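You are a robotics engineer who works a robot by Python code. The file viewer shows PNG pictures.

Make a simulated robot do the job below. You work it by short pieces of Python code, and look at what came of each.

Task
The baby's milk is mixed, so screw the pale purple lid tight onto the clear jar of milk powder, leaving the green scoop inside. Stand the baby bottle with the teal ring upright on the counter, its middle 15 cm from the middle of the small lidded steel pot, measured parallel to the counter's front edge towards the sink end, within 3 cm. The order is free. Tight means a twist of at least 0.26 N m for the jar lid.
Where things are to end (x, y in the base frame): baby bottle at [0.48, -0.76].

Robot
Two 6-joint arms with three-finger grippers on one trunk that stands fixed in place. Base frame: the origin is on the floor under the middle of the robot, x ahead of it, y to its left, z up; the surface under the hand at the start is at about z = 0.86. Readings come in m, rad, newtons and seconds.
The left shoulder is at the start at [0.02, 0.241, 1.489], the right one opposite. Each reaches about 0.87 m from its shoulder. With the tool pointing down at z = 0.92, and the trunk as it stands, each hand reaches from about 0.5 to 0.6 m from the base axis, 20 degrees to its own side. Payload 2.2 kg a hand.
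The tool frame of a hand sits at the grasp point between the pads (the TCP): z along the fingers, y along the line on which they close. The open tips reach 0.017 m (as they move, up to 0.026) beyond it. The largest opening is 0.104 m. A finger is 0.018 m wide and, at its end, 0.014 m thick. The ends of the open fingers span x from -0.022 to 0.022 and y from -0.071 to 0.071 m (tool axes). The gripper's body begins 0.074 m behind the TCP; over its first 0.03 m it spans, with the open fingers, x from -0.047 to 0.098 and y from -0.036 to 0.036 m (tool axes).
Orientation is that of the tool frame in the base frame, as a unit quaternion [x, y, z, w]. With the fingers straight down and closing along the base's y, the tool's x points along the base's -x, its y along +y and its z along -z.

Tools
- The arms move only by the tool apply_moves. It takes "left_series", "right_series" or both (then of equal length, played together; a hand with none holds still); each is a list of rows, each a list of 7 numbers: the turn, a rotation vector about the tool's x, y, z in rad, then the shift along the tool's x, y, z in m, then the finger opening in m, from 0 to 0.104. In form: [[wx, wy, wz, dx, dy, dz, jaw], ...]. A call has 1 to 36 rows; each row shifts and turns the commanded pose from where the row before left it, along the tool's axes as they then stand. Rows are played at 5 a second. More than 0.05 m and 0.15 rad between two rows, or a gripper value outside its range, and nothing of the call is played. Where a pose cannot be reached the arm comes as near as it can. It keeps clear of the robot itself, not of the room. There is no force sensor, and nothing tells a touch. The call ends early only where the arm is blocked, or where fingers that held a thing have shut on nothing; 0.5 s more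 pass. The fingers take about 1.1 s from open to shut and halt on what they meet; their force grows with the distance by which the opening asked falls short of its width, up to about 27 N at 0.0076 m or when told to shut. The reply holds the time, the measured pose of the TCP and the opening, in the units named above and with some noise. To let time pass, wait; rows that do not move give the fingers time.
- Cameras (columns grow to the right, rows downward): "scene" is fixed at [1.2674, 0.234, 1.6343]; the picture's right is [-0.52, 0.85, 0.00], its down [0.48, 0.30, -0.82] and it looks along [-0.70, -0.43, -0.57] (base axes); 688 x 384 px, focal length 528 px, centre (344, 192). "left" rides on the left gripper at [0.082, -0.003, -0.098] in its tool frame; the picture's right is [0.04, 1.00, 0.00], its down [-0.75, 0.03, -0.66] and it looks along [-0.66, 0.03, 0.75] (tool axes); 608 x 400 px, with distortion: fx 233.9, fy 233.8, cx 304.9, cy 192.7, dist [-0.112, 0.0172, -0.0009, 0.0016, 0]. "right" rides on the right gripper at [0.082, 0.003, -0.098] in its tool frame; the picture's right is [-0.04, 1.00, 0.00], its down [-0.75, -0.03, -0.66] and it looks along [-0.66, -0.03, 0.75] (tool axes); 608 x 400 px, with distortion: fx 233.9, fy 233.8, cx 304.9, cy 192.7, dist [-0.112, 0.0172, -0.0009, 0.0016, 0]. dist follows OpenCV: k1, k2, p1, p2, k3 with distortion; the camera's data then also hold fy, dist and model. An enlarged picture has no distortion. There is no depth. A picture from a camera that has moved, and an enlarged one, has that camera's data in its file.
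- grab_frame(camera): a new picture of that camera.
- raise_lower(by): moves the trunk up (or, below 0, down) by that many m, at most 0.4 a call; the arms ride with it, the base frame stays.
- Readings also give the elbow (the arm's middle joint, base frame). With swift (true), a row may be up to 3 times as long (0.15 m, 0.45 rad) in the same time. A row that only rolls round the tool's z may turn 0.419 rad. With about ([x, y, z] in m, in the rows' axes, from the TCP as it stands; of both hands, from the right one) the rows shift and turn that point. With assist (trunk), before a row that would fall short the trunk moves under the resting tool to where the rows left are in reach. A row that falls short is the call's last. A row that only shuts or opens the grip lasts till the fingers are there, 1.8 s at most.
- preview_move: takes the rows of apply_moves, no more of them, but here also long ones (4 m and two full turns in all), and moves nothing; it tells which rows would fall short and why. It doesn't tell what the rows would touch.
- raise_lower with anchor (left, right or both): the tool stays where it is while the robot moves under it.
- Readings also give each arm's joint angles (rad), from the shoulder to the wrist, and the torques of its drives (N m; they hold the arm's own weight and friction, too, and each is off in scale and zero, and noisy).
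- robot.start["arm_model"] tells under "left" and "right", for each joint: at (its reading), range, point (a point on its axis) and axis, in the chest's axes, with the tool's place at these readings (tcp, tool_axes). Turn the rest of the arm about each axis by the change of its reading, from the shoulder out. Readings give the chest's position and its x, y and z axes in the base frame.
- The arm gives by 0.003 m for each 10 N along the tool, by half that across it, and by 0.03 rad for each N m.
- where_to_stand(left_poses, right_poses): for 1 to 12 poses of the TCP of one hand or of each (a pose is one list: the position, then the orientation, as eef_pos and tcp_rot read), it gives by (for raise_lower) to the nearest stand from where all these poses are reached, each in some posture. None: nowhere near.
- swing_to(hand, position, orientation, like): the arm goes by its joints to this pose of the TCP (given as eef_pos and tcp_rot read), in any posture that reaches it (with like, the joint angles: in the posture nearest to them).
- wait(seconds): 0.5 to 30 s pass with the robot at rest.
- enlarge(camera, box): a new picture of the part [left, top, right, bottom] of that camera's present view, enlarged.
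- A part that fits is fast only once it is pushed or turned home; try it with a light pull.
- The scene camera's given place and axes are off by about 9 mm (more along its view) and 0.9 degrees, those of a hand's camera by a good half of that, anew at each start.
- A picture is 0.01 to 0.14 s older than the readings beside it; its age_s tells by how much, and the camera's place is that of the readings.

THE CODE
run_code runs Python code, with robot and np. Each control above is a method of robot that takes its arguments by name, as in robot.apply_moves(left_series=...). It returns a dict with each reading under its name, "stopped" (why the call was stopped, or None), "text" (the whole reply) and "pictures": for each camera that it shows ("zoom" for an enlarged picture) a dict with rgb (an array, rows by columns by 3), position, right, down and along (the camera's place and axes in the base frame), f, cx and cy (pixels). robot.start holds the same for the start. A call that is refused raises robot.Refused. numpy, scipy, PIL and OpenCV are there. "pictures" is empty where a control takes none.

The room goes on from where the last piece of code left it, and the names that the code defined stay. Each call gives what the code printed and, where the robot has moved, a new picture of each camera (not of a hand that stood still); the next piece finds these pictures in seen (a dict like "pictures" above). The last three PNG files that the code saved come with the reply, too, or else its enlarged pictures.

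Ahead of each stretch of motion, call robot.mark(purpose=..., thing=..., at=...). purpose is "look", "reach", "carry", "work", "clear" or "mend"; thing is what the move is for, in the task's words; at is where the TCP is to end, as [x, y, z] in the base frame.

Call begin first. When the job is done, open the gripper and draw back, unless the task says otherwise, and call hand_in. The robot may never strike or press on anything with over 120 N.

Request:
begin()

```text
The code runs in /workdir/runs/start0.
t: 0.0
left_eef_pos: [0.6139, 0.241, 1.1011]
left_tcp_rot: [0.0, 1.0, 0.0, 0.0]
left_gripper_width: 0.1041
left_joint angles: [0.845, 0.0, 0.0, 0.916, 0.0, -1.761, 0.0]
left_joint torques: [22.45, 0.54, 1.07, 11.05, -0.2, -0.33, -0.16]
left_elbow: [0.2993, 0.2417, 1.2841]
right_eef_pos: [0.3717, -0.5071, 1.2189]
right_tcp_rot: [0.001, 1.0, 0.0, 0.0]
right_gripper_width: 0.104
right_joint angles: [-0.429, 1.913, 0.0, 1.859, 1.772, -1.063, 0.311]
right_joint torques: [11.1, 16.21, 0.38, -1.89, 0.06, -0.09, -0.09]
right_elbow: [0.0965, -0.5634, 1.5827]
trunk travel left (down, up): [-0.681, 0.061]
chest position: [0.001, 0.0002, 1.4889]
chest axes: [[1.0, 0.0, -0.0013], [0.0, 1.0, 0.0001], [0.0013, -0.0001, 1.0]]
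at 0 s; pictures: scene, right, left
```

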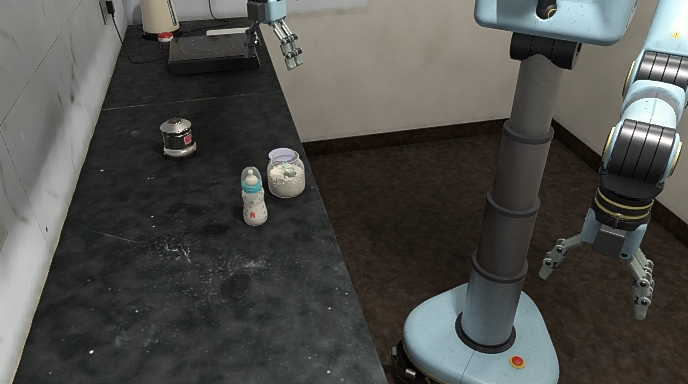

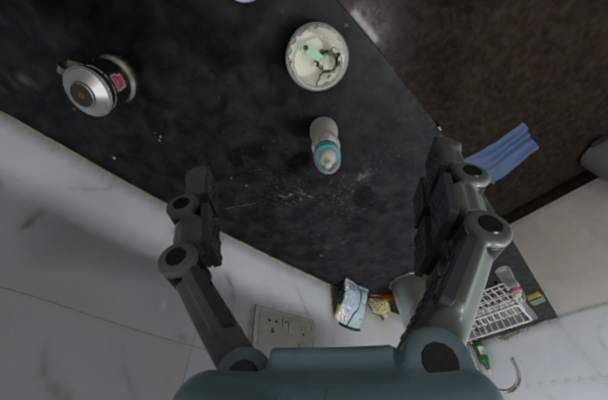

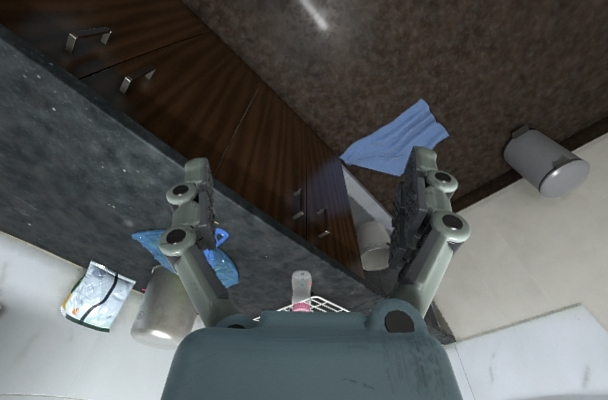

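```python
import numpy as np, json
from PIL import Image
print(robot.start.keys())
for k,v in robot.start['pictures'].items():
    print(k,{a:b for a,b in v.items() if a!='rgb'})
print(json.dumps(robot.start['arm_model'],default=lambda x:np.asarray(x).tolist()))
r=robot.enlarge(camera='scene',box=[220,130,335,240])
r=robot.enlarge(camera='right',box=[200,0,400,190])
r=robot.enlarge(camera='scene',box=[80,0,380,180])
```

```text
dict_keys(['stopped', 'text', 't', 'left_eef_pos', 'left_tcp_rot', 'left_gripper_width', 'left_joint angles', 'left_joint torques', 'left_elbow', 'right_eef_pos', 'right_tcp_rot', 'right_gripper_width', 'right_joint angles', 'right_joint torques', 'right_elbow', 'trunk travel left (down, up)', 'chest position', 'chest axes', 'pictures', 'arm_model'])
scene {'position': array([1.2674, 0.234 , 1.6343]), 'right': array([-0.5223,  0.8528,  0.    ]), 'down': array([ 0.4824,  0.2955, -0.8246]), 'along': array([-0.7032, -0.4307, -0.5657]), 'f': 527.5, 'cx': 344.0, 'cy': 192.0, 'age_s': 0.065}
right {'position': array([ 0.2896, -0.5037,  1.3175]), 'right': array([ 0.0398,  0.9992, -0.002 ]), 'down': array([ 0.7537, -0.0287,  0.6566]), 'along': array([ 0.656 , -0.0276, -0.7543]), 'f': 233.9, 'cx': 304.9, 'cy': 192.7, 'fy': 233.8, 'dist': array([-0.112 ,  0.0172, -0.0009,  0.0016,  0.    ]), 'model': 'radial', 'age_s': 0.017}
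left {'position': array([0.533 , 0.2369, 1.1981]), 'right': array([-0.0387,  0.9993,  0.0016]), 'down': array([0.7543, 0.0282, 0.6559]), 'along': array([ 0.6553,  0.0266, -0.7548]), 'f': 233.9, 'cx': 304.9, 'cy': 192.7, 'fy': 233.8, 'dist': array([-0.112 ,  0.0172, -0.0009,  0.0016,  0.    ]), 'model': 'radial', 'age_s': 0.022}
{"left": {"at": [0.84491, 0.00017, 0.0, 0.91682, 0.00017, -1.76104, 0.0], "range": [[-1.15192, 2.96706], [-0.40143, 2.56563], [0.0, 0.0], [0.03491, 2.51327], [-2.86234, 2.86234], [-2.00713, 2.00713], [-3.00197, 3.00197]], "point": [[0.0194, 0.1704, 0.0002], [0.0194, 0.2414, 0.0002], [0.0964, 0.2414, -0.0681], [0.2964, 0.2414, -0.2047], [0.4017, 0.2414, -0.2153], [0.6132, 0.2414, -0.1743], [0.6133, 0.2414, -0.2293]], "axis": [[0.0, -1.0, 0.0001], [0.6634, 0.0001, 0.7482], [0.0, 0.0, 0.0], [0.0001, -1.0, 0.0001], [-0.9817, -0.0001, -0.1903], [0.0001, -1.0, 0.0002], [-0.0012, 0.0002, 1.0]], "slides": [false, false, false, false, false, false, false], "tcp": [0.6134, 0.2414, -0.3865], "tool_axes": [[-1.0, -0.0001, -0.0012], [-0.0001, 1.0, -0.0002], [0.0012, -0.0002, -1.0]]}, "right": {"at": [-0.42865, 1.91358, 0.0, 1.8593, 1.77168, -1.06291, 0.31154], "range": [[-1.15192, 2.96706], [-0.40143, 2.56563], [0.0, 0.0], [0.03491, 2.51327], [-2.86234, 2.86234], [-2.00713, 2.00713], [-3.00197, 3.00197]], "point": [[0.0194, -0.17, 0.0003], [0.0194, -0.241, 0.0003], [0.0338, -0.3379, 0.0318], [0.095, -0.5642, 0.0926], [0.1913, -0.5645, 0.0488], [0.3706, -0.5068, -0.0557], [0.3707, -0.5068, -0.1107]], "axis": [[0.0, -1.0, 0.0001], [-0.9097, 0.0001, 0.4153], [0.0, 0.0, 0.0], [0.3911, 0.3362, 0.8567], [0.8324, 0.2679, -0.4852], [0.3067, -0.9518, 0.0007], [0.0015, -0.0003, -1.0]], "slides": [false, false, false, false, false, false, false], "tcp": [0.371, -0.5069,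 -0.2679], "tool_axes": [[-1.0, -0.0002, -0.0015], [-0.0002, 1.0, -0.0003], [0.0015, -0.0003, -1.0]]}}
at 0 s; pictures: 002_zoom.png, 003_zoom.png, 004_zoom.png
```

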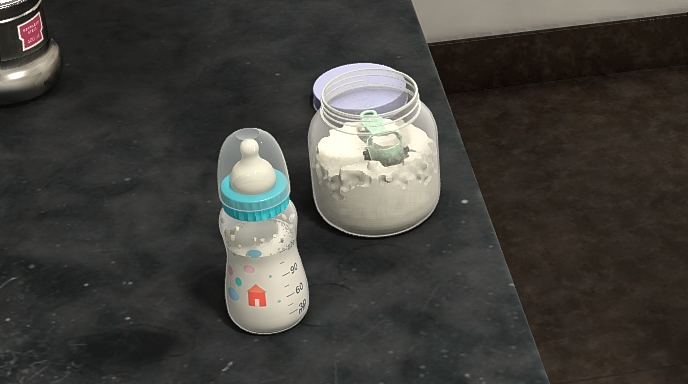

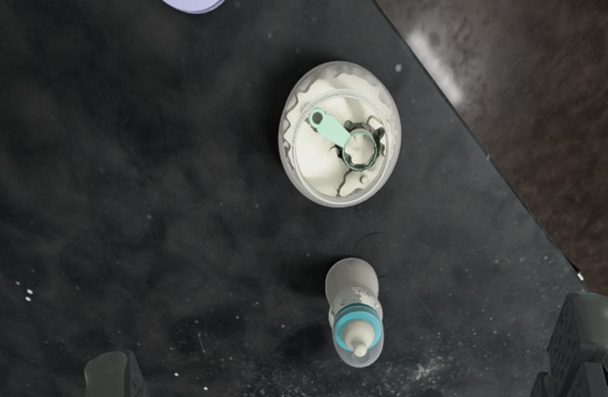

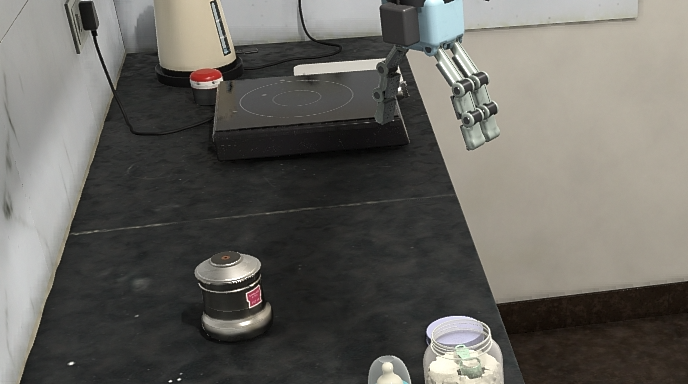

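```python
import cv2
from scipy.spatial.transform import Rotation as Rot
def ray(c,u,v):
    if 'dist' in c and c.get('dist') is not None and np.any(c['dist']):
        K=np.array([[c['f'],0,c['cx']],[0,c.get('fy',c['f']),c['cy']],[0,0,1]])
        x,y=cv2.undistortPointsIter(np.array([[[u,v]]],float),K,np.array(c['dist']),None,None,(3,100,1e-9))[0,0]
    else:
        x,y=(u-c['cx'])/c['f'],(v-c['cy'])/c.get('fy',c['f'])
    d=np.array(c['along'])+x*np.array(c['right'])+y*np.array(c['down'])
    return np.array(c['position']),d/np.linalg.norm(d)
def onz(c,u,v,z):
    p,d=ray(c,u,v); return p+d*(z-p[2])/d[2]
def proj(c,P):
    P=np.atleast_2d(P)-np.array(c['position'])
    Q=np.stack([P@np.array(c['right']),P@np.array(c['down']),P@np.array(c['along'])],1)
    K=np.array([[c['f'],0,c['cx']],[0,c.get('fy',c['f']),c['cy']],[0,0,1]])
    d=np.array(c['dist']) if c.get('dist') is not None else np.zeros(5)
    return cv2.projectPoints(Q,np.zeros(3),np.zeros(3),K,d)[0][:,0]
def tri(rs):
    A=np.zeros((3,3));b=np.zeros(3)
    for p,d in rs:
        M=np.eye(3)-np.outer(d,d);A+=M;b+=M@p
    X=np.linalg.solve(A,b)
    return X,[np.linalg.norm(np.cross(X-p,d)) for p,d in rs]
np.set_printoptions(precision=4,suppress=True)
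S0=robot.start['pictures']['scene'];R0=robot.start['pictures']['right'];L0=robot.start['pictures']['left']
Z={}
def zoom(cam,box,name):
    z=robot.enlarge(camera=cam,box=box)['pictures']['zoom'];Z[name]=z
    print(name,z['rgb'].shape,{a:b for a,b in z.items() if a!='rgb'});return z
zoom('scene',[255,140,320,205],'sjar')
zoom('right',[275,10,365,100],'rjar')
zoom('right',[290,105,360,185],'rbot')
```

```text
sjar (384, 688, 3) {'position': array([1.2674, 0.234 , 1.6343]), 'right': array([-0.5223,  0.8528,  0.    ]), 'down': array([ 0.4824,  0.2955, -0.8246]), 'along': array([-0.7032, -0.4307, -0.5657]), 'f': 3116.4, 'cx': 677.8, 'cy': 307.2, 'age_s': 0.065}
rjar (397, 608, 3) {'position': array([ 0.2896, -0.5037,  1.3175]), 'right': array([ 0.0398,  0.9992, -0.002 ]), 'down': array([ 0.7537, -0.0287,  0.6566]), 'along': array([ 0.656 , -0.0276, -0.7543]), 'f': 899.8, 'cx': 242.1, 'cy': 759.6, 'age_s': 0.017}
rbot (397, 608, 3) {'position': array([ 0.2896, -0.5037,  1.3175]), 'right': array([ 0.0398,  0.9992, -0.002 ]), 'down': array([ 0.7537, -0.0287,  0.6566]), 'along': array([ 0.656 , -0.0276, -0.7543]), 'f': 1133.7, 'cx': 204.5, 'cy': 433.9, 'age_s': 0.017}
at 0 s; pictures: 005_zoom.png, 006_zoom.png, 007_zoom.png
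```

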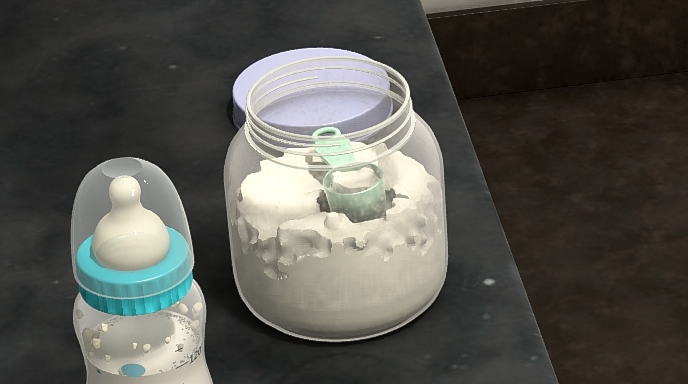

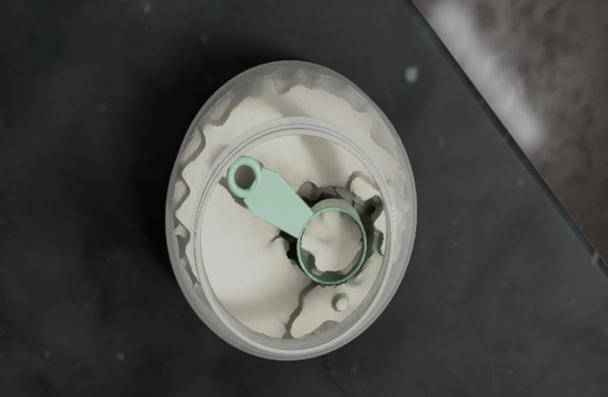

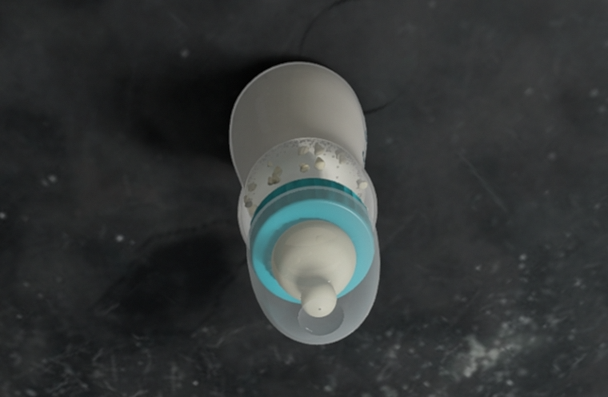

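```python
print('nipple',tri([ray(Z['sjar'],124,180),ray(Z['rbot'],320,309)]))
print('captop',tri([ray(Z['sjar'],121,167),ray(Z['rbot'],321,316)]))
print('scoop hole',tri([ray(Z['sjar'],326,132),ray(Z['rjar'],244,177)]))
print('jar mouth',tri([ray(Z['sjar'],329,97),ray(Z['rjar'],293,243)]))
for z in (0.85,0.86,0.87):
    print(z,'bottle base',onz(S0,255,217,z),onz(Z['rbot'],298,135,z))
    print('edge', onz(S0,302,143,z),onz(S0,388,383,z),onz(R0,337,0,z),onz(R0,438,127,z))
    print('pot', onz(S0,180,151,z),onz(R0,117,80,z))
print('lid',onz(Z['sjar'],314,87,0.878))
zoom('scene',[145,105,215,170],'spot')
zoom('right',[45,40,150,130],'rpot')
zoom('right',[215,0,275,30],'rlid')
```

```text
nipple (array([ 0.5136, -0.475 ,  0.998 ]), [np.float64(0.0015270878896650585), np.float64(0.0015270878896646966)])
captop (array([ 0.5132, -0.4755,  1.0034]), [np.float64(0.002056303531253368), np.float64(0.0020563035312530617)])
scoop hole (array([ 0.3472, -0.508 ,  0.9234]), [np.float64(0.0024168367256716533), np.float64(0.002416836725671735)])
jar mouth (array([ 0.3636, -0.4913,  0.9546]), [np.float64(0.0026939958509858033), np.float64(0.00269399585098573)])
0.85 bottle base [ 0.4994 -0.493   0.85  ] [ 0.5217 -0.4723  0.85  ]
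edge [ 0.1346 -0.6095  0.85  ] [0.7482 0.0048 0.85  ] [ 0.2856 -0.453   0.85  ] [ 0.5157 -0.2204  0.85  ]
pot [ 0.3632 -0.8899  0.85  ] [ 0.3808 -0.8887  0.85  ]
0.86 bottle base [ 0.5092 -0.4837  0.86  ] [ 0.5168 -0.4729  0.86  ]
edge [ 0.1491 -0.5988  0.86  ] [0.7549 0.0077 0.86  ] [ 0.2857 -0.4541  0.86  ] [ 0.5109 -0.2265  0.86  ]
pot [ 0.3747 -0.8756  0.86  ] [ 0.3789 -0.8805  0.86  ]
0.87 bottle base [ 0.519  -0.4744  0.87  ] [ 0.5118 -0.4736  0.87  ]
edge [ 0.1635 -0.588   0.87  ] [0.7615 0.0106 0.87  ] [ 0.2858 -0.4552  0.87  ] [ 0.506  -0.2325  0.87  ]
pot [ 0.3862 -0.8612  0.87  ] [ 0.3769 -0.8722  0.87  ]
lid [ 0.2594 -0.5874  0.878 ]
spot (384, 688, 3) {'position': array([1.2674, 0.234 , 1.6343]), 'right': array([-0.5223,  0.8528,  0.    ]), 'down': array([ 0.4824,  0.2955, -0.8246]), 'along': array([-0.7032, -0.4307, -0.5657]), 'f': 3116.4, 'cx': 1312.9, 'cy': 514.0, 'age_s': 0.065}
rpot (397, 608, 3) {'position': array([ 0.2896, -0.5037,  1.3175]), 'right': array([ 0.0398,  0.9992, -0.002 ]), 'down': array([ 0.7537, -0.0287,  0.6566]), 'along': array([ 0.656 , -0.0276, -0.7543]), 'f': 788.8, 'cx': 1114.6, 'cy': 621.3, 'age_s': 0.017}
rlid (397, 608, 3) {'position': array([ 0.2896, -0.5037,  1.3175]), 'right': array([ 0.0398,  0.9992, -0.002 ]), 'down': array([ 0.7537, -0.0287,  0.6566]), 'along': array([ 0.656 , -0.0276, -0.7543]), 'f': 2095.7, 'cx': 894.2, 'cy': 1923.7, 'age_s': 0.017}
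at 0 s; pictures: 008_zoom.png, 009_zoom.png, 010_zoom.png
```

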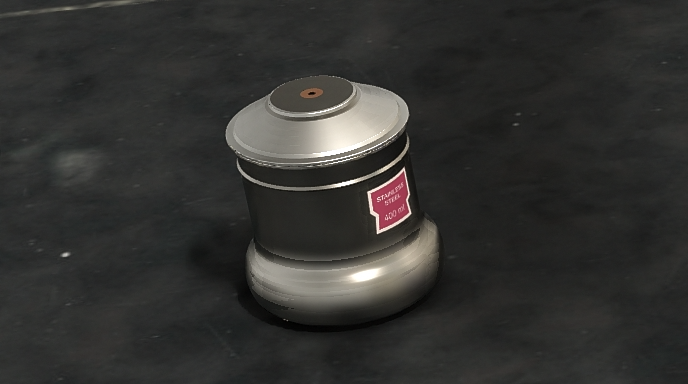

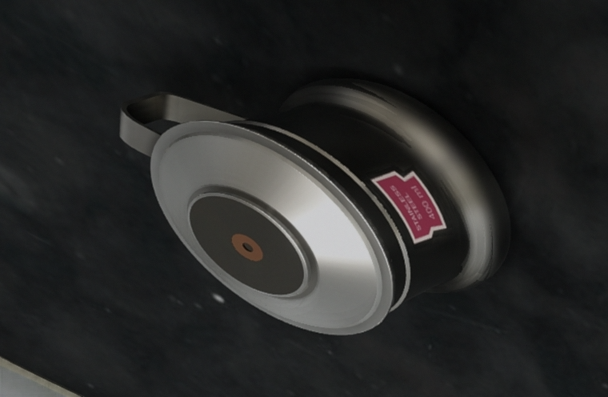

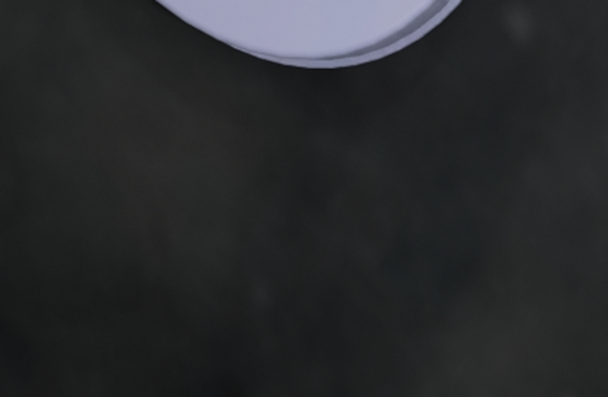

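```python
print('pot top',tri([ray(Z['spot'],311,93),ray(Z['rpot'],247,246)]))
AM=robot.start['arm_model']
def fk(hand,q,chest=(0.001,0.0002,1.4889)):
    m=AM[hand];T=np.eye(4);pts=[]
    for i in range(7):
        a=np.array(m['axis'][i]);p=np.array(m['point'][i])
        pts.append(T[:3,:3]@p+T[:3,3]+chest)
        if np.linalg.norm(a)<.5: continue
        R=Rot.from_rotvec(a/np.linalg.norm(a)*(q[i]-m['at'][i])).as_matrix()
        M=np.eye(4);M[:3,:3]=R;M[:3,3]=p-R@p;T=T@M
    return T[:3,:3]@np.array(m['tcp'])+T[:3,3]+chest, T[:3,:3]@np.array(m['tool_axes']).T,pts
def frame(z,x):
    z=np.array(z,float);z/=np.linalg.norm(z);x=np.array(x,float);x-=z*(x@z);x/=np.linalg.norm(x)
    return Rot.from_matrix(np.stack([x,np.cross(z,x),z],1))
for d in ([0,-1,0],[0.4,-0.9,0],[-0.4,-0.9,0]):
    print(robot.where_to_stand(left_poses=[[0.364,-0.485,0.915]+list(frame(d,[0,0,1]).as_quat())])['text'])
g=robot.grab_frame(camera='scene');print(g.keys(),g['text'])
zoom('scene',[225,160,290,230],'sbot')
zoom('scene',[235,0,315,75],'shand')
zoom('scene',[520,180,688,330],'slhand')
```

```text
pot top (array([ 0.3742, -0.8756,  0.9594]), [np.float64(0.001758453764724851), np.float64(0.0017584537647247673)])
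by: None
by: None
by: None
dict_keys(['stopped', 'text', 'taken', 'pictures']) taken
sbot (384, 688, 3) {'position': array([1.2674, 0.234 , 1.6343]), 'right': array([-0.5223,  0.8528,  0.    ]), 'down': array([ 0.4824,  0.2955, -0.8246]), 'along': array([-0.7032, -0.4307, -0.5657]), 'f': 2893.8, 'cx': 818.5, 'cy': 175.5, 'age_s': 0.065}
shand (384, 688, 3) {'position': array([1.2674, 0.234 , 1.6343]), 'right': array([-0.5223,  0.8528,  0.    ]), 'down': array([ 0.4824,  0.2955, -0.8246]), 'along': array([-0.7032, -0.4307, -0.5657]), 'f': 2700.9, 'cx': 697.3, 'cy': 983.0, 'age_s': 0.065}
slhand (384, 688, 3) {'position': array([1.2674, 0.234 , 1.6343]), 'right': array([-0.5223,  0.8528,  0.    ]), 'down': array([ 0.4824,  0.2955, -0.8246]), 'along': array([-0.7032, -0.4307, -0.5657]), 'f': 1350.4, 'cx': -192.6, 'cy': 30.7, 'age_s': 0.065}
at 0 s; pictures: scene, 015_zoom.png, 016_zoom.png, 017_zoom.png
```

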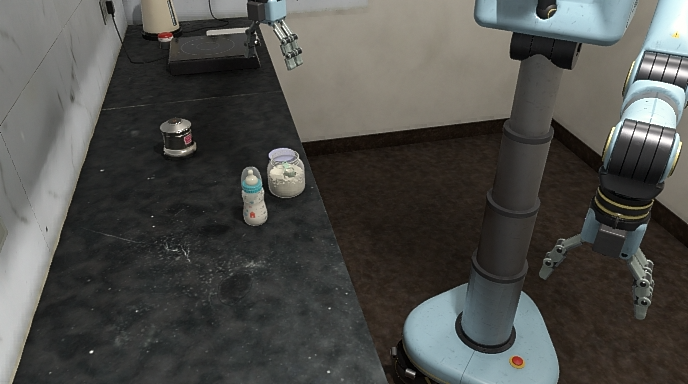

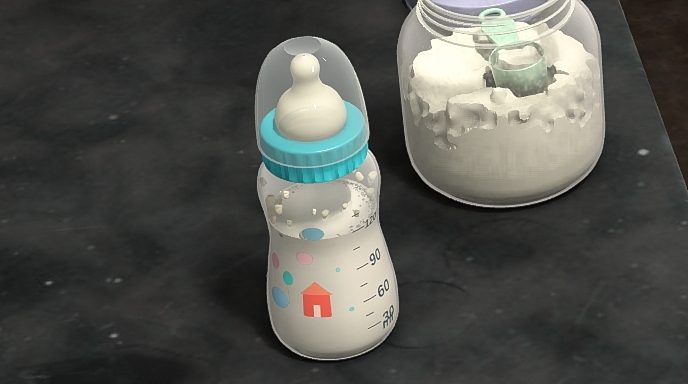

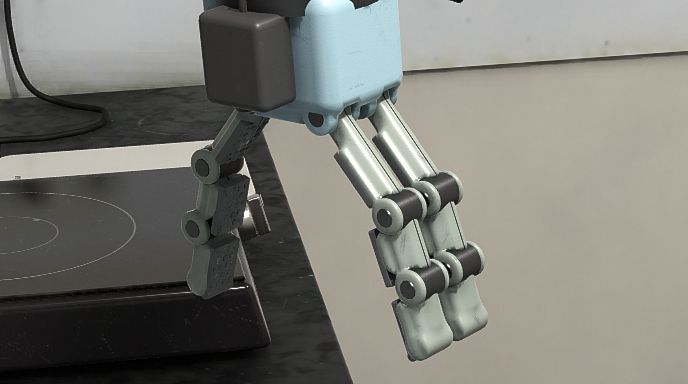

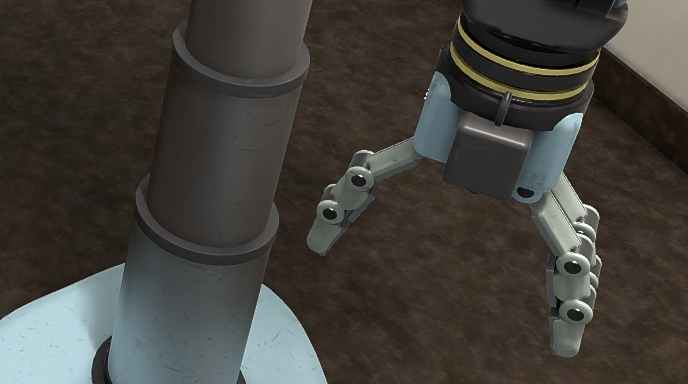

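```python
def rz(c,u,v,ax):
    p,d=ray(c,u,v);t=((np.array(ax)-p[:2])@d[:2])/(d[:2]@d[:2]);X=p+t*d
    return np.round(np.linalg.norm(X[:2]-ax),4),np.round(X[2],4)
def circ(c,r,n=90):
    a=np.linspace(0,2*np.pi,n);return np.stack([c[0]+r*np.cos(a),c[1]+r*np.sin(a),c[2]+0*a],1)
def overlay(c,cs,name,s=2):
    im=cv2.resize(c['rgb'],None,fx=s,fy=s,interpolation=cv2.INTER_CUBIC).copy()
    cols=[(255,0,0),(0,255,0),(255,255,0),(0,160,255),(255,0,255),(255,128,0)]
    for i,P in enumerate(cs):
        uv=(proj(c,P)+.5)*s-.5
        for u,v in uv: cv2.circle(im,(int(round(u)),int(round(v))),1,cols[i%6],-1)
    Image.fromarray(im).save(name)
axb=onz(Z['sbot'],301,45,1.0034)[:2];print(axb)
for u,v in [(256,110),(368,110),(260,140),(369,135),(258,190),(380,178),(268,245),(382,228),(267,305),(399,292)]:
    print((u,v),rz(Z['sbot'],u,v,axb))
overlay(Z['sbot'],[circ([*axb,z],r,40) for z,r in [(0.86,0.024),(0.875,0.028),(0.935,0.025),(0.947,0.021),(0.962,0.021)]],'o1.png')
axj=onz(Z['sjar'],329,97,0.9546)[:2];print(axj)
for u,v in [(246,100),(411,90),(224,195),(443,175),(232,270),(447,250)]:
    print((u,v),rz(Z['sjar'],u,v,axj))
axl=onz(Z['sjar'],313,86,0.875)[:2];print(axl,rz(Z['sjar'],232,95,axl))
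overlay(Z['sjar'],[circ([*axj,z],r,50) for z,r in [(0.86,0.042),(0.92,0.048),(0.9546,0.035)]]+[circ([*axl,z],0.038,50) for z in (0.875,0.86)],'o2.png')
overlay(Z['rlid'],[circ([*axl,z],0.038,150) for z in (0.875,0.86)],'o3.png',1)
```

```text
[ 0.5135 -0.4781]
(256, 110) (np.float64(0.0215), np.float64(0.9746))
(368, 110) (np.float64(0.0244), np.float64(0.9685))
(260, 140) (np.float64(0.0215), np.float64(0.9595))
(369, 135) (np.float64(0.0237), np.float64(0.9559))
(258, 190) (np.float64(0.025), np.float64(0.9346))
(380, 178) (np.float64(0.0264), np.float64(0.9335))
(268, 245) (np.float64(0.0239), np.float64(0.9056))
(382, 228) (np.float64(0.0251), np.float64(0.9074))
(267, 305) (np.float64(0.0277), np.float64(0.8741))
(399, 292) (np.float64(0.0295), np.float64(0.8724))
[ 0.3649 -0.4937]
(246, 100) (np.float64(0.0352), np.float64(0.9564))
(411, 90) (np.float64(0.0351), np.float64(0.956))
(224, 195) (np.float64(0.0483), np.float64(0.9102))
(443, 175) (np.float64(0.0469), np.float64(0.9127))
(232, 270) (np.float64(0.048), np.float64(0.8711))
(447, 250) (np.float64(0.047), np.float64(0.8735))
[ 0.2549 -0.5917] (np.float64(0.0388), np.float64(0.8737))
at 0 s; pictures: o1.png, o2.png, o3.png
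```

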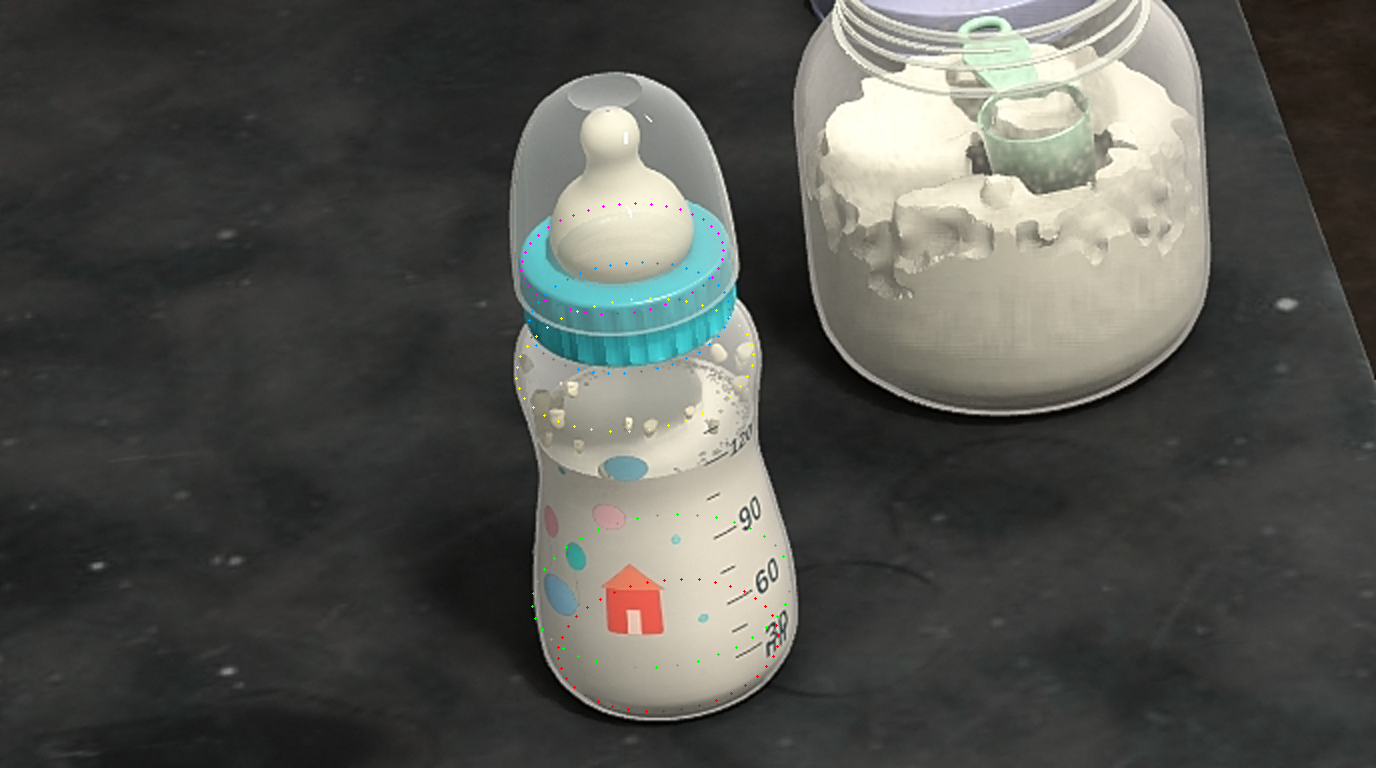

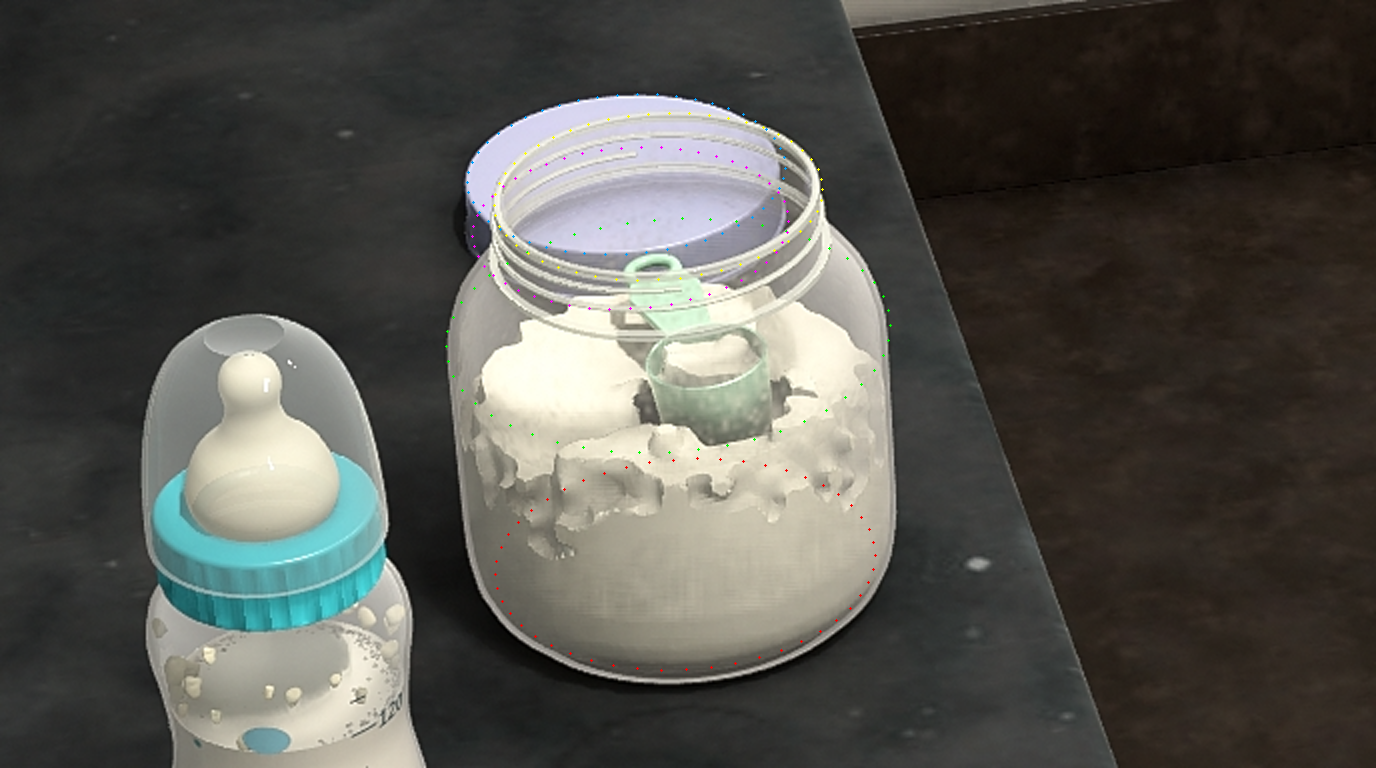

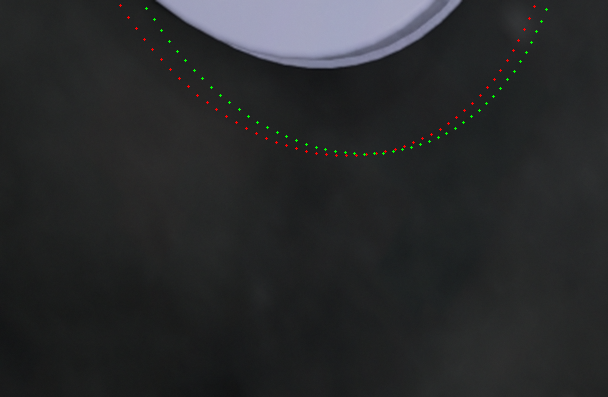

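```python
from scipy.optimize import least_squares
rng=np.array(AM['right']['range']);idx=[0,1,3,4,5,6]
def ik(p,R,q0,dz=0,hand='right'):
    ch=np.array([0.001,0.0002,1.4889+dz])
    def f(x):
        q=np.zeros(7);q[idx]=x;P,M,_=fk(hand,q,ch)
        return np.r_[P-p,0.3*Rot.from_matrix(M@R.as_matrix().T).as_rotvec()]
    x0=np.clip(np.array(q0)[idx],rng[idx,0]+1e-4,rng[idx,1]-1e-4)
    s=least_squares(f,x0,bounds=(rng[idx,0],rng[idx,1]));q=np.zeros(7);q[idx]=s.x
    return q,np.linalg.norm(s.fun)
def tilt(yaw,t,up=True):
    y=np.radians(yaw);t=np.radians(t);h=np.array([np.cos(y),np.sin(y),0])
    return frame(h*np.sin(t)+[0,0,-np.cos(t)],(h*np.cos(t)+[0,0,np.sin(t)])*(1 if up else -1))
q0=np.array(robot.start['right_joint angles'])
qs=q0.copy();qs[6]=-2.0
for dz in (0,-0.08,-0.15):
  for t in (45,55):
    for name,p,yaw in (('pick',[0.5135,-0.475,0.925],-40),('place',[0.48,-0.765,0.925],-50)):
        q,e=ik(np.array(p),tilt(yaw,t),qs,dz);print(dz,t,name,q,round(e,4),fk('right',q,np.array([0,0,1.489+dz]))[2][3])
  for name,p in (('lid',[0.245,-0.595,0.885]),('lid up',[0.245,-0.595,1.0]),('jar',[0.364,-0.491,0.96]),('jar up',[0.364,-0.491,1.02])):
        q,e=ik(np.array(p),tilt(-20,0),qs,dz);print(dz,name,q,round(e,4))
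```

```text
0 45 pick [-1.1519  2.4294  0.      1.8376  0.2882 -0.5801 -0.3805] 0.1833 [ 0.269  -0.4653  1.5672]
0 45 place [-1.1519  1.9394  0.      1.4311  0.1613 -0.3465 -0.6251] 0.1826 [ 0.1447 -0.5611  1.5118]
0 55 pick [-1.1519  2.4089  0.      1.8773  0.1904 -0.7201 -0.3289] 0.2003 [ 0.2648 -0.4705  1.5653]
0 55 place [-1.1519  1.9124  0.      1.4695 -0.0357 -0.4764 -0.4771] 0.1921 [ 0.1368 -0.5643  1.5083]
0 lid [-0.2991  0.8462  0.      1.2886  0.915  -1.0863 -3.002 ] 0.0107
0 lid up [-0.6696  1.3541  0.      1.6051  1.3283 -0.9094 -2.7503] 0.0
0 jar [ 0.0027  0.6665  0.      1.4718  0.6689 -1.4962 -2.8539] 0.0
0 jar up [-0.0195  0.7849  0.      1.6324  0.7853 -1.5953 -2.749 ] 0.0
-0.08 45 pick [-1.1519  2.5239  0.      1.833   0.3606 -0.6328 -0.3522] 0.1113 [ 0.2873 -0.4397  1.4954]
-0.08 45 place [-1.1519  2.0058  0.      1.3819  0.272  -0.3404 -0.6751] 0.1162 [ 0.1639 -0.5522  1.4404]
-0.08 55 pick [-1.1519  2.5115  0.      1.883   0.2676 -0.7941 -0.2915] 0.1299 [ 0.285  -0.4432  1.4944]
-0.08 55 place [-1.1519  1.979   0.      1.4335  0.0372 -0.4928 -0.487 ] 0.1256 [ 0.1562 -0.556   1.437 ]
-0.08 lid [-0.4884  1.1226  0.      1.5091  1.1535 -1.0569 -2.8565] 0.0
-0.08 lid up [-0.6893  1.5707  0.      1.624   1.5382 -0.9548 -2.7305] 0.0434
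-0.08 jar [-0.0218  0.8283  0.      1.6777  0.8297 -1.6216 -2.7138] 0.0
-0.08 jar up [-0.9372  2.1728  0.      1.791   1.8718 -0.5365 -2.4329] 0.0
-0.15 45 pick [-1.1519  2.5656  0.      1.8286  0.3774 -0.6878 -0.3293] 0.0494 [ 0.2947 -0.4279  1.4287]
-0.15 45 place [-1.1519  2.064   0.      1.32    0.4151 -0.3208 -0.7675] 0.0601 [ 0.1802 -0.5433  1.3776]
-0.15 55 pick [-1.1519  2.5656  0.      1.8893  0.2978 -0.8711 -0.2646] 0.0691 [ 0.2947 -0.4279  1.4287]
-0.15 55 place [-1.1519  2.0371  0.      1.3893  0.1124 -0.4984 -0.5087] 0.0688 [ 0.1727 -0.5475  1.3743]
-0.15 lid [-0.8119  1.5707  0.      1.6291  1.5145 -0.7852 -2.7116] 0.0164
-0.15 lid up [-0.4702  1.5707  0.      1.6165  1.5637 -1.2415 -2.7476] 0.0759
-0.15 jar [-0.8938  2.1482  0.      1.8067  1.8503 -0.5779 -2.4261] 0.0
-0.15 jar up [-0.6254  1.999   0.      1.882   1.7605 -0.8497 -2.4127] 0.0
at 0 s; pictures: none, as the robot has not moved
```

```python
def iks(p,R,dz=0):
    out=[]
    for q5 in (-2,-.7,.7,2):
      for q6 in (-1,1):
        for q7 in (-2.5,0,2.5):
            q,e=ik(np.array(p),R,[0,.6,0,1.3,q5,q6,q7],dz)
            if e<1e-4 and not any(np.abs(q-o).max()<.02 for o in out): out.append(q)
    return out
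for dz in (-0.05,-0.1,-0.15):
  for t in (45,60):
    for name,p,yaw in (('pick',[0.5135,-0.475,0.925],-45),('place',[0.48,-0.765,0.925],-55)):
        print(dz,t,name,[np.round(q,2).tolist() for q in iks(p,tilt(yaw,t),dz)])
```

```text
-0.05 45 pick [[0.13, 0.3, 0.0, 1.39, -0.31, -0.98, -2.21], [0.13, 0.3, 0.0, 1.39, 2.84, 0.98, 0.93]]
-0.05 45 place [[0.54, 0.67, 0.0, 0.42, 0.13, -0.44, -2.48]]
-0.05 60 pick [[0.07, 0.24, 0.0, 1.34, -0.73, -0.78, -1.91], [0.08, 0.24, 0.0, 1.34, 2.41, 0.78, 1.23]]
-0.05 60 place [[0.45, 0.62, 0.0, 0.45, -0.74, -0.28, -1.61], [0.45, 0.62, 0.0, 0.45, 2.4, 0.28, 1.53]]
-0.1 45 pick [[0.12, 0.34, 0.0, 1.55, -0.24, -1.13, -2.26]]
-0.1 45 place [[0.37, 0.75, 0.0, 0.8, 0.21, -0.68, -2.41]]
-0.1 60 pick [[0.05, 0.27, 0.0, 1.52, -0.61, -0.9, -2.05], [0.05, 0.27, 0.0, 1.52, 2.53, 0.9, 1.1]]
-0.1 60 place [[0.27, 0.71, 0.0, 0.84, -0.3, -0.5, -1.93], [0.27, 0.71, 0.0, 0.84, 2.84, 0.5, 1.21]]
-0.15 45 pick [[0.13, 0.39, 0.0, 1.68, -0.18, -1.27, -2.29]]
-0.15 45 place [[0.3, 0.84, 0.0, 1.0, 0.28, -0.83, -2.37]]
-0.15 60 pick [[0.05, 0.31, 0.0, 1.67, -0.51, -1.03, -2.14], [0.05, 0.31, 0.0, 1.67, 2.63, 1.03, 1.0]]
-0.15 60 place [[0.18, 0.79, 0.0, 1.06, -0.14, -0.66, -2.0]]
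at 0 s; pictures: none, as the robot has not moved
```

```python
pg=np.array([0.243,-0.597,0.985]);Rg=tilt(-30,0)
q1,e=ik(pg,Rg,[-.5,1.1,0,1.5,1.2,-1,-2.7]);print(q1,e)
for s in np.linspace(0,1,9):
    P,M,pts=fk('right',q0+(q1-q0)*s);print(P,M[:,2],pts[3])
views=[]
def tiles(st,boxes):
    v={'p':np.array(st['right_eef_pos']),'R':Rot.from_quat(st['right_tcp_rot']),'w':st['right_gripper_width'],'z':[]}
    for b in boxes: v['z'].append(robot.enlarge(camera='right',box=b)['pictures']['zoom'])
    v['full']=robot.grab_frame(camera='right')['pictures']['right']
    views.append(v);return v
v=tiles(robot.start,[[40,0,240,170],[200,0,400,130],[200,110,420,250]])
zoom('scene',[230,135,330,215],'sref');
```

```text
[-0.5861  1.245   0.      1.5631  1.2502 -0.9827 -2.6269] 1.0721081193306684e-12
[ 0.3719 -0.5067  1.2208] [ 0.0011  0.0003 -1.    ] [ 0.096  -0.5641  1.5813]
[ 0.3678 -0.5231  1.1954] [ 0.0188  0.0087 -0.9998] [ 0.0859 -0.5725  1.5551]
[ 0.3605 -0.5388  1.1685] [ 0.0319  0.0137 -0.9994] [ 0.0746 -0.5787  1.5289]
[ 0.3497 -0.5534  1.1401] [ 0.0402  0.0157 -0.9991] [ 0.062  -0.5825  1.5027]
[ 0.3355 -0.5665  1.1105] [ 0.0432  0.0151 -0.999 ] [ 0.0484 -0.584   1.4769]
[ 0.3176 -0.5779  1.0798] [ 0.0408  0.0126 -0.9991] [ 0.0337 -0.583   1.4516]
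[ 0.2962 -0.587   1.0485] [ 0.0328  0.0088 -0.9994] [ 0.0182 -0.5797  1.427 ]
[ 0.2713 -0.5935  1.0167] [ 0.0192  0.0044 -0.9998] [ 0.0019 -0.574   1.4034]
[ 0.243 -0.597  0.985] [ 0.  0. -1.] [-0.0149 -0.5659  1.3809]
sref (384, 688, 3) {'position': array([1.2674, 0.234 , 1.6343]), 'right': array([-0.5223,  0.8528,  0.    ]), 'down': array([ 0.4824,  0.2955, -0.8246]), 'along': array([-0.7032, -0.4307, -0.5657]), 'f': 2532.1, 'cx': 651.2, 'cy': 273.6, 'age_s': 0.065}
at 0 s; pictures: 020_zoom.png, 021_zoom.png, 023_zoom.png
```

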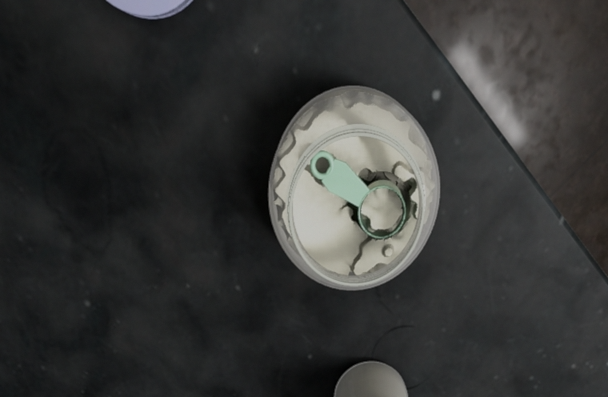

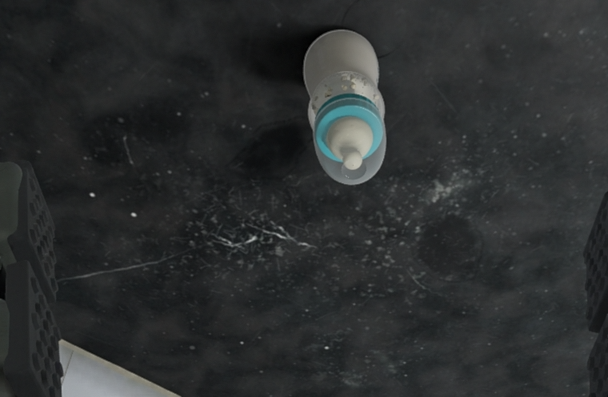

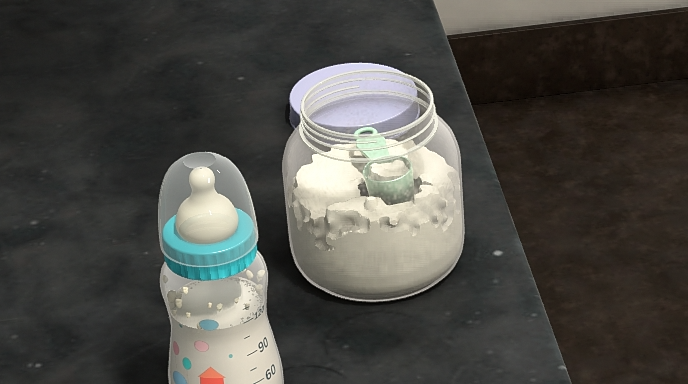

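```python
robot.mark(purpose='reach',thing='pale purple lid',at=[0.243,-0.597,0.885])
st=robot.swing_to(hand='right',position=pg.tolist(),orientation=Rg.as_quat().tolist(),like=q1.tolist())
print(st['text'])
```

```text
t: 3.5
left_eef_pos: [0.6135, 0.241, 1.1013]
left_tcp_rot: [0.0, 1.0, 0.0, 0.0]
left_gripper_width: 0.1041
left_joint angles: [0.843, 0.0, 0.0, 0.92, 0.0, -1.763, 0.0]
left_joint torques: [22.59, 0.36, 1.08, 10.82, -0.2, -0.29, -0.17]
left_elbow: [0.2986, 0.2421, 1.283]
right_eef_pos: [0.2445, -0.5963, 0.9846]
right_tcp_rot: [0.966, -0.258, 0.0, 0.001]
right_gripper_width: 0.104
right_joint angles: [-0.585, 1.246, 0.0, 1.564, 1.251, -0.983, -2.627]
right_joint torques: [3.97, 17.5, 0.35, 1.34, 0.01, -0.02, -0.06]
right_elbow: [-0.0173, -0.5672, 1.3832]
trunk travel left (down, up): [-0.681, 0.061]
chest position: [0.001, 0.0001, 1.4889]
chest axes: [[1.0, 0.0, -0.0012], [0.0, 1.0, 0.0002], [0.0012, -0.0002, 1.0]]
at 4 s; pictures: scene, right
```

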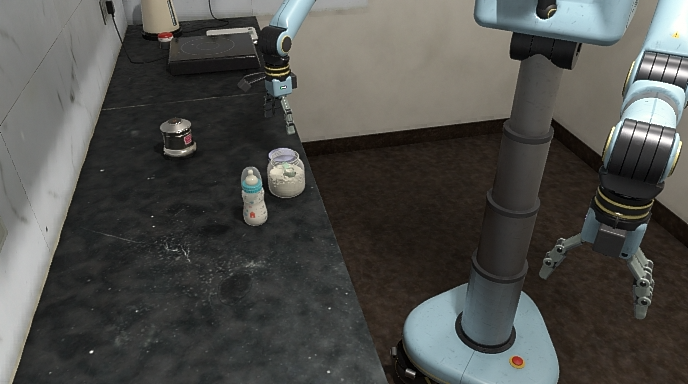

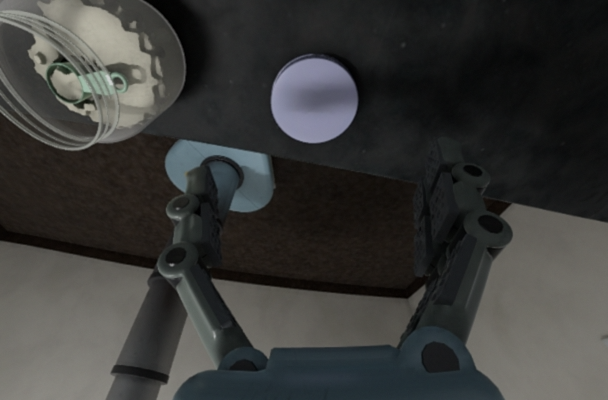

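```python
v=tiles(st,[[255,40,375,155],[0,0,200,160],[150,0,460,200]])
v['sc']=zoom('scene',[225,60,335,180],'s1')
for i,z in enumerate(v['z']): Image.fromarray(cv2.resize(z['rgb'],None,fx=2,fy=2,interpolation=cv2.INTER_CUBIC)).save(f'a{i}.png')
```

```text
s1 (384, 688, 3) {'position': array([1.2674, 0.234 , 1.6343]), 'right': array([-0.5223,  0.8528,  0.    ]), 'down': array([ 0.4824,  0.2955, -0.8246]), 'along': array([-0.7032, -0.4307, -0.5657]), 'f': 1688.1, 'cx': 548.8, 'cy': 422.4, 'age_s': 0.09}
at 4 s; pictures: a0.png, a1.png, a2.png
```

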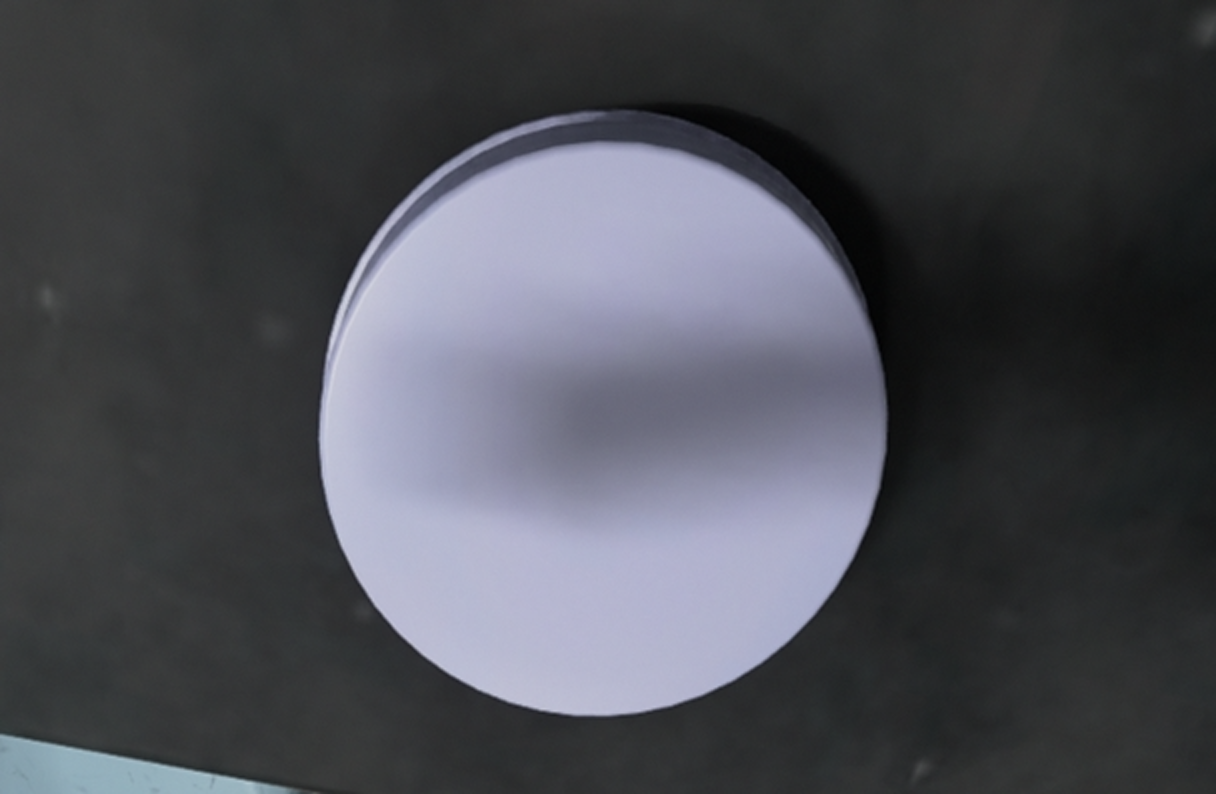

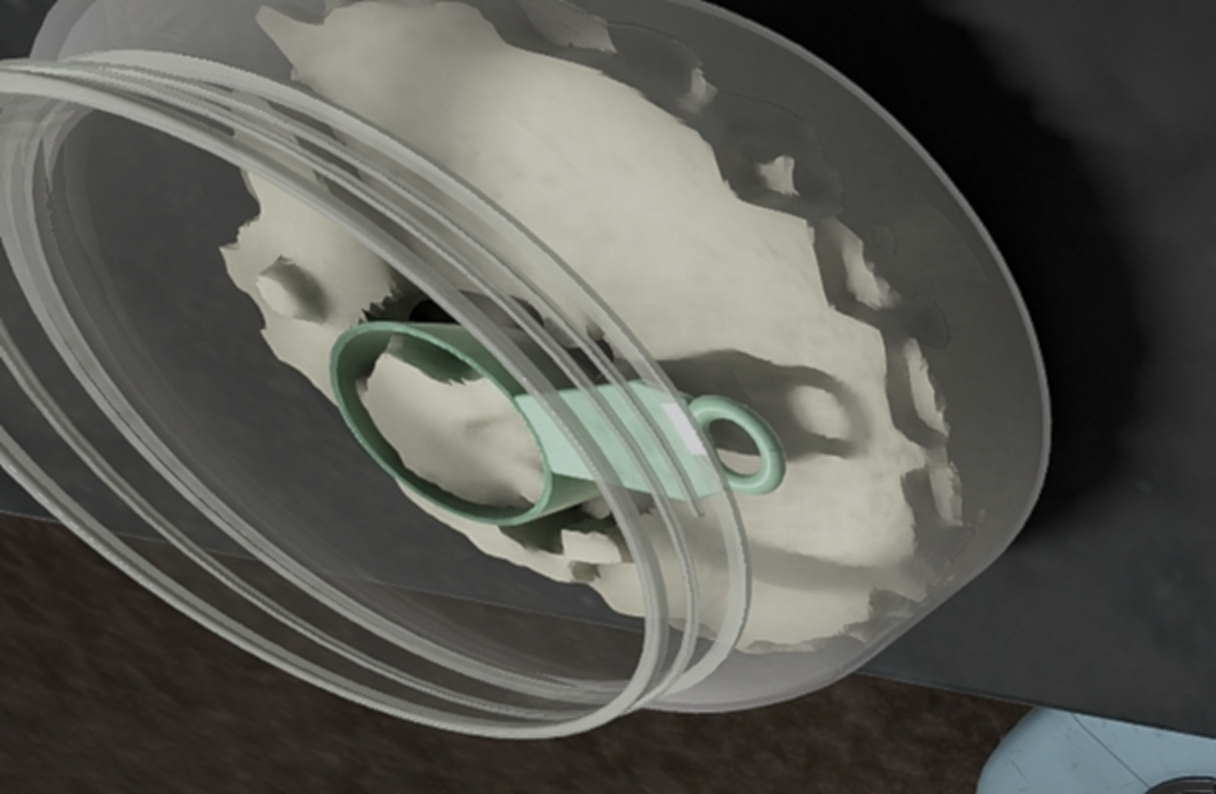

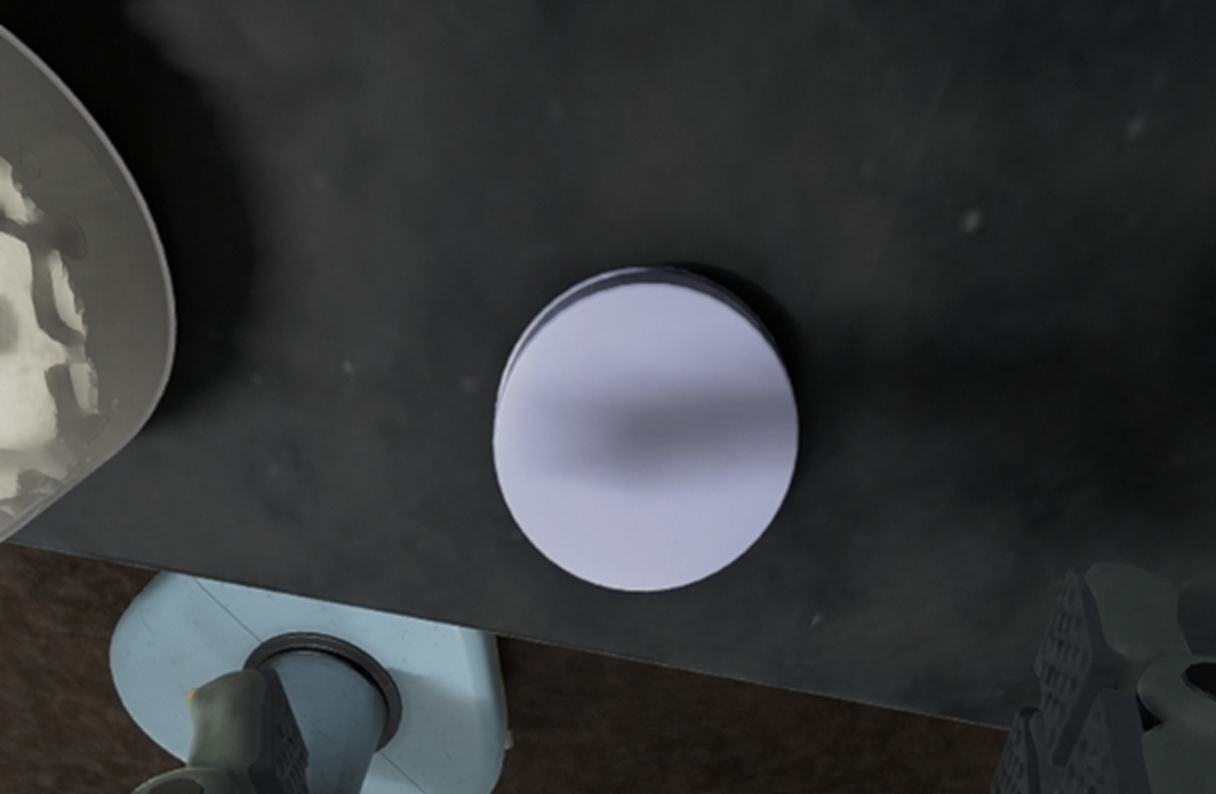

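```python
def rect(c,x0,x1,y0,y1,z=0.86,res=0.0005):
    xs=np.arange(x0,x1,res);ys=np.arange(y1,y0,-res)
    X,Y=np.meshgrid(xs,ys);P=np.stack([X,Y,0*X+z],-1).reshape(-1,3)-c['position']
    a=P@c['along'];u=c['cx']+c['f']*(P@c['right'])/a;v=c['cy']+c['f']*(P@c['down'])/a
    return cv2.remap(c['rgb'],u.reshape(X.shape).astype('f4'),v.reshape(X.shape).astype('f4'),cv2.INTER_LINEAR)
def boost(im,lo=15,hi=110): return np.clip((im.astype(float)-lo)*255/(hi-lo),0,255).astype('u1')
box=(0.12,0.42,-0.78,-0.42)
views[1]['z'].append(robot.enlarge(camera='right',box=[350,0,608,220])['pictures']['zoom'])
A=np.maximum(rect(views[0]['z'][0],*box),rect(views[0]['z'][1],*box));B=np.maximum(rect(views[1]['z'][2],*box),rect(views[1]['z'][3],*box))
zoom('scene',[205,120,320,190],'s2')
C=rect(Z['s2'],*box)
Image.fromarray(boost(np.hstack([A,B,C]))).save('r.png')
Image.fromarray(cv2.resize(Z['s1']['rgb'],None,fx=2,fy=2,interpolation=cv2.INTER_CUBIC)).save('s1.png')
Image.fromarray(cv2.resize(Z['rjar']['rgb'],None,fx=2,fy=2,interpolation=cv2.INTER_CUBIC)).save('rj.png')
```

```text
s2 (384, 688, 3) {'position': array([1.2674, 0.234 , 1.6343]), 'right': array([-0.5223,  0.8528,  0.    ]), 'down': array([ 0.4824,  0.2955, -0.8246]), 'along': array([-0.7032, -0.4307, -0.5657]), 'f': 2893.8, 'cx': 791.1, 'cy': 395.0, 'age_s': 0.09}
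at 4 s; pictures: r.png, s1.png, rj.png
```

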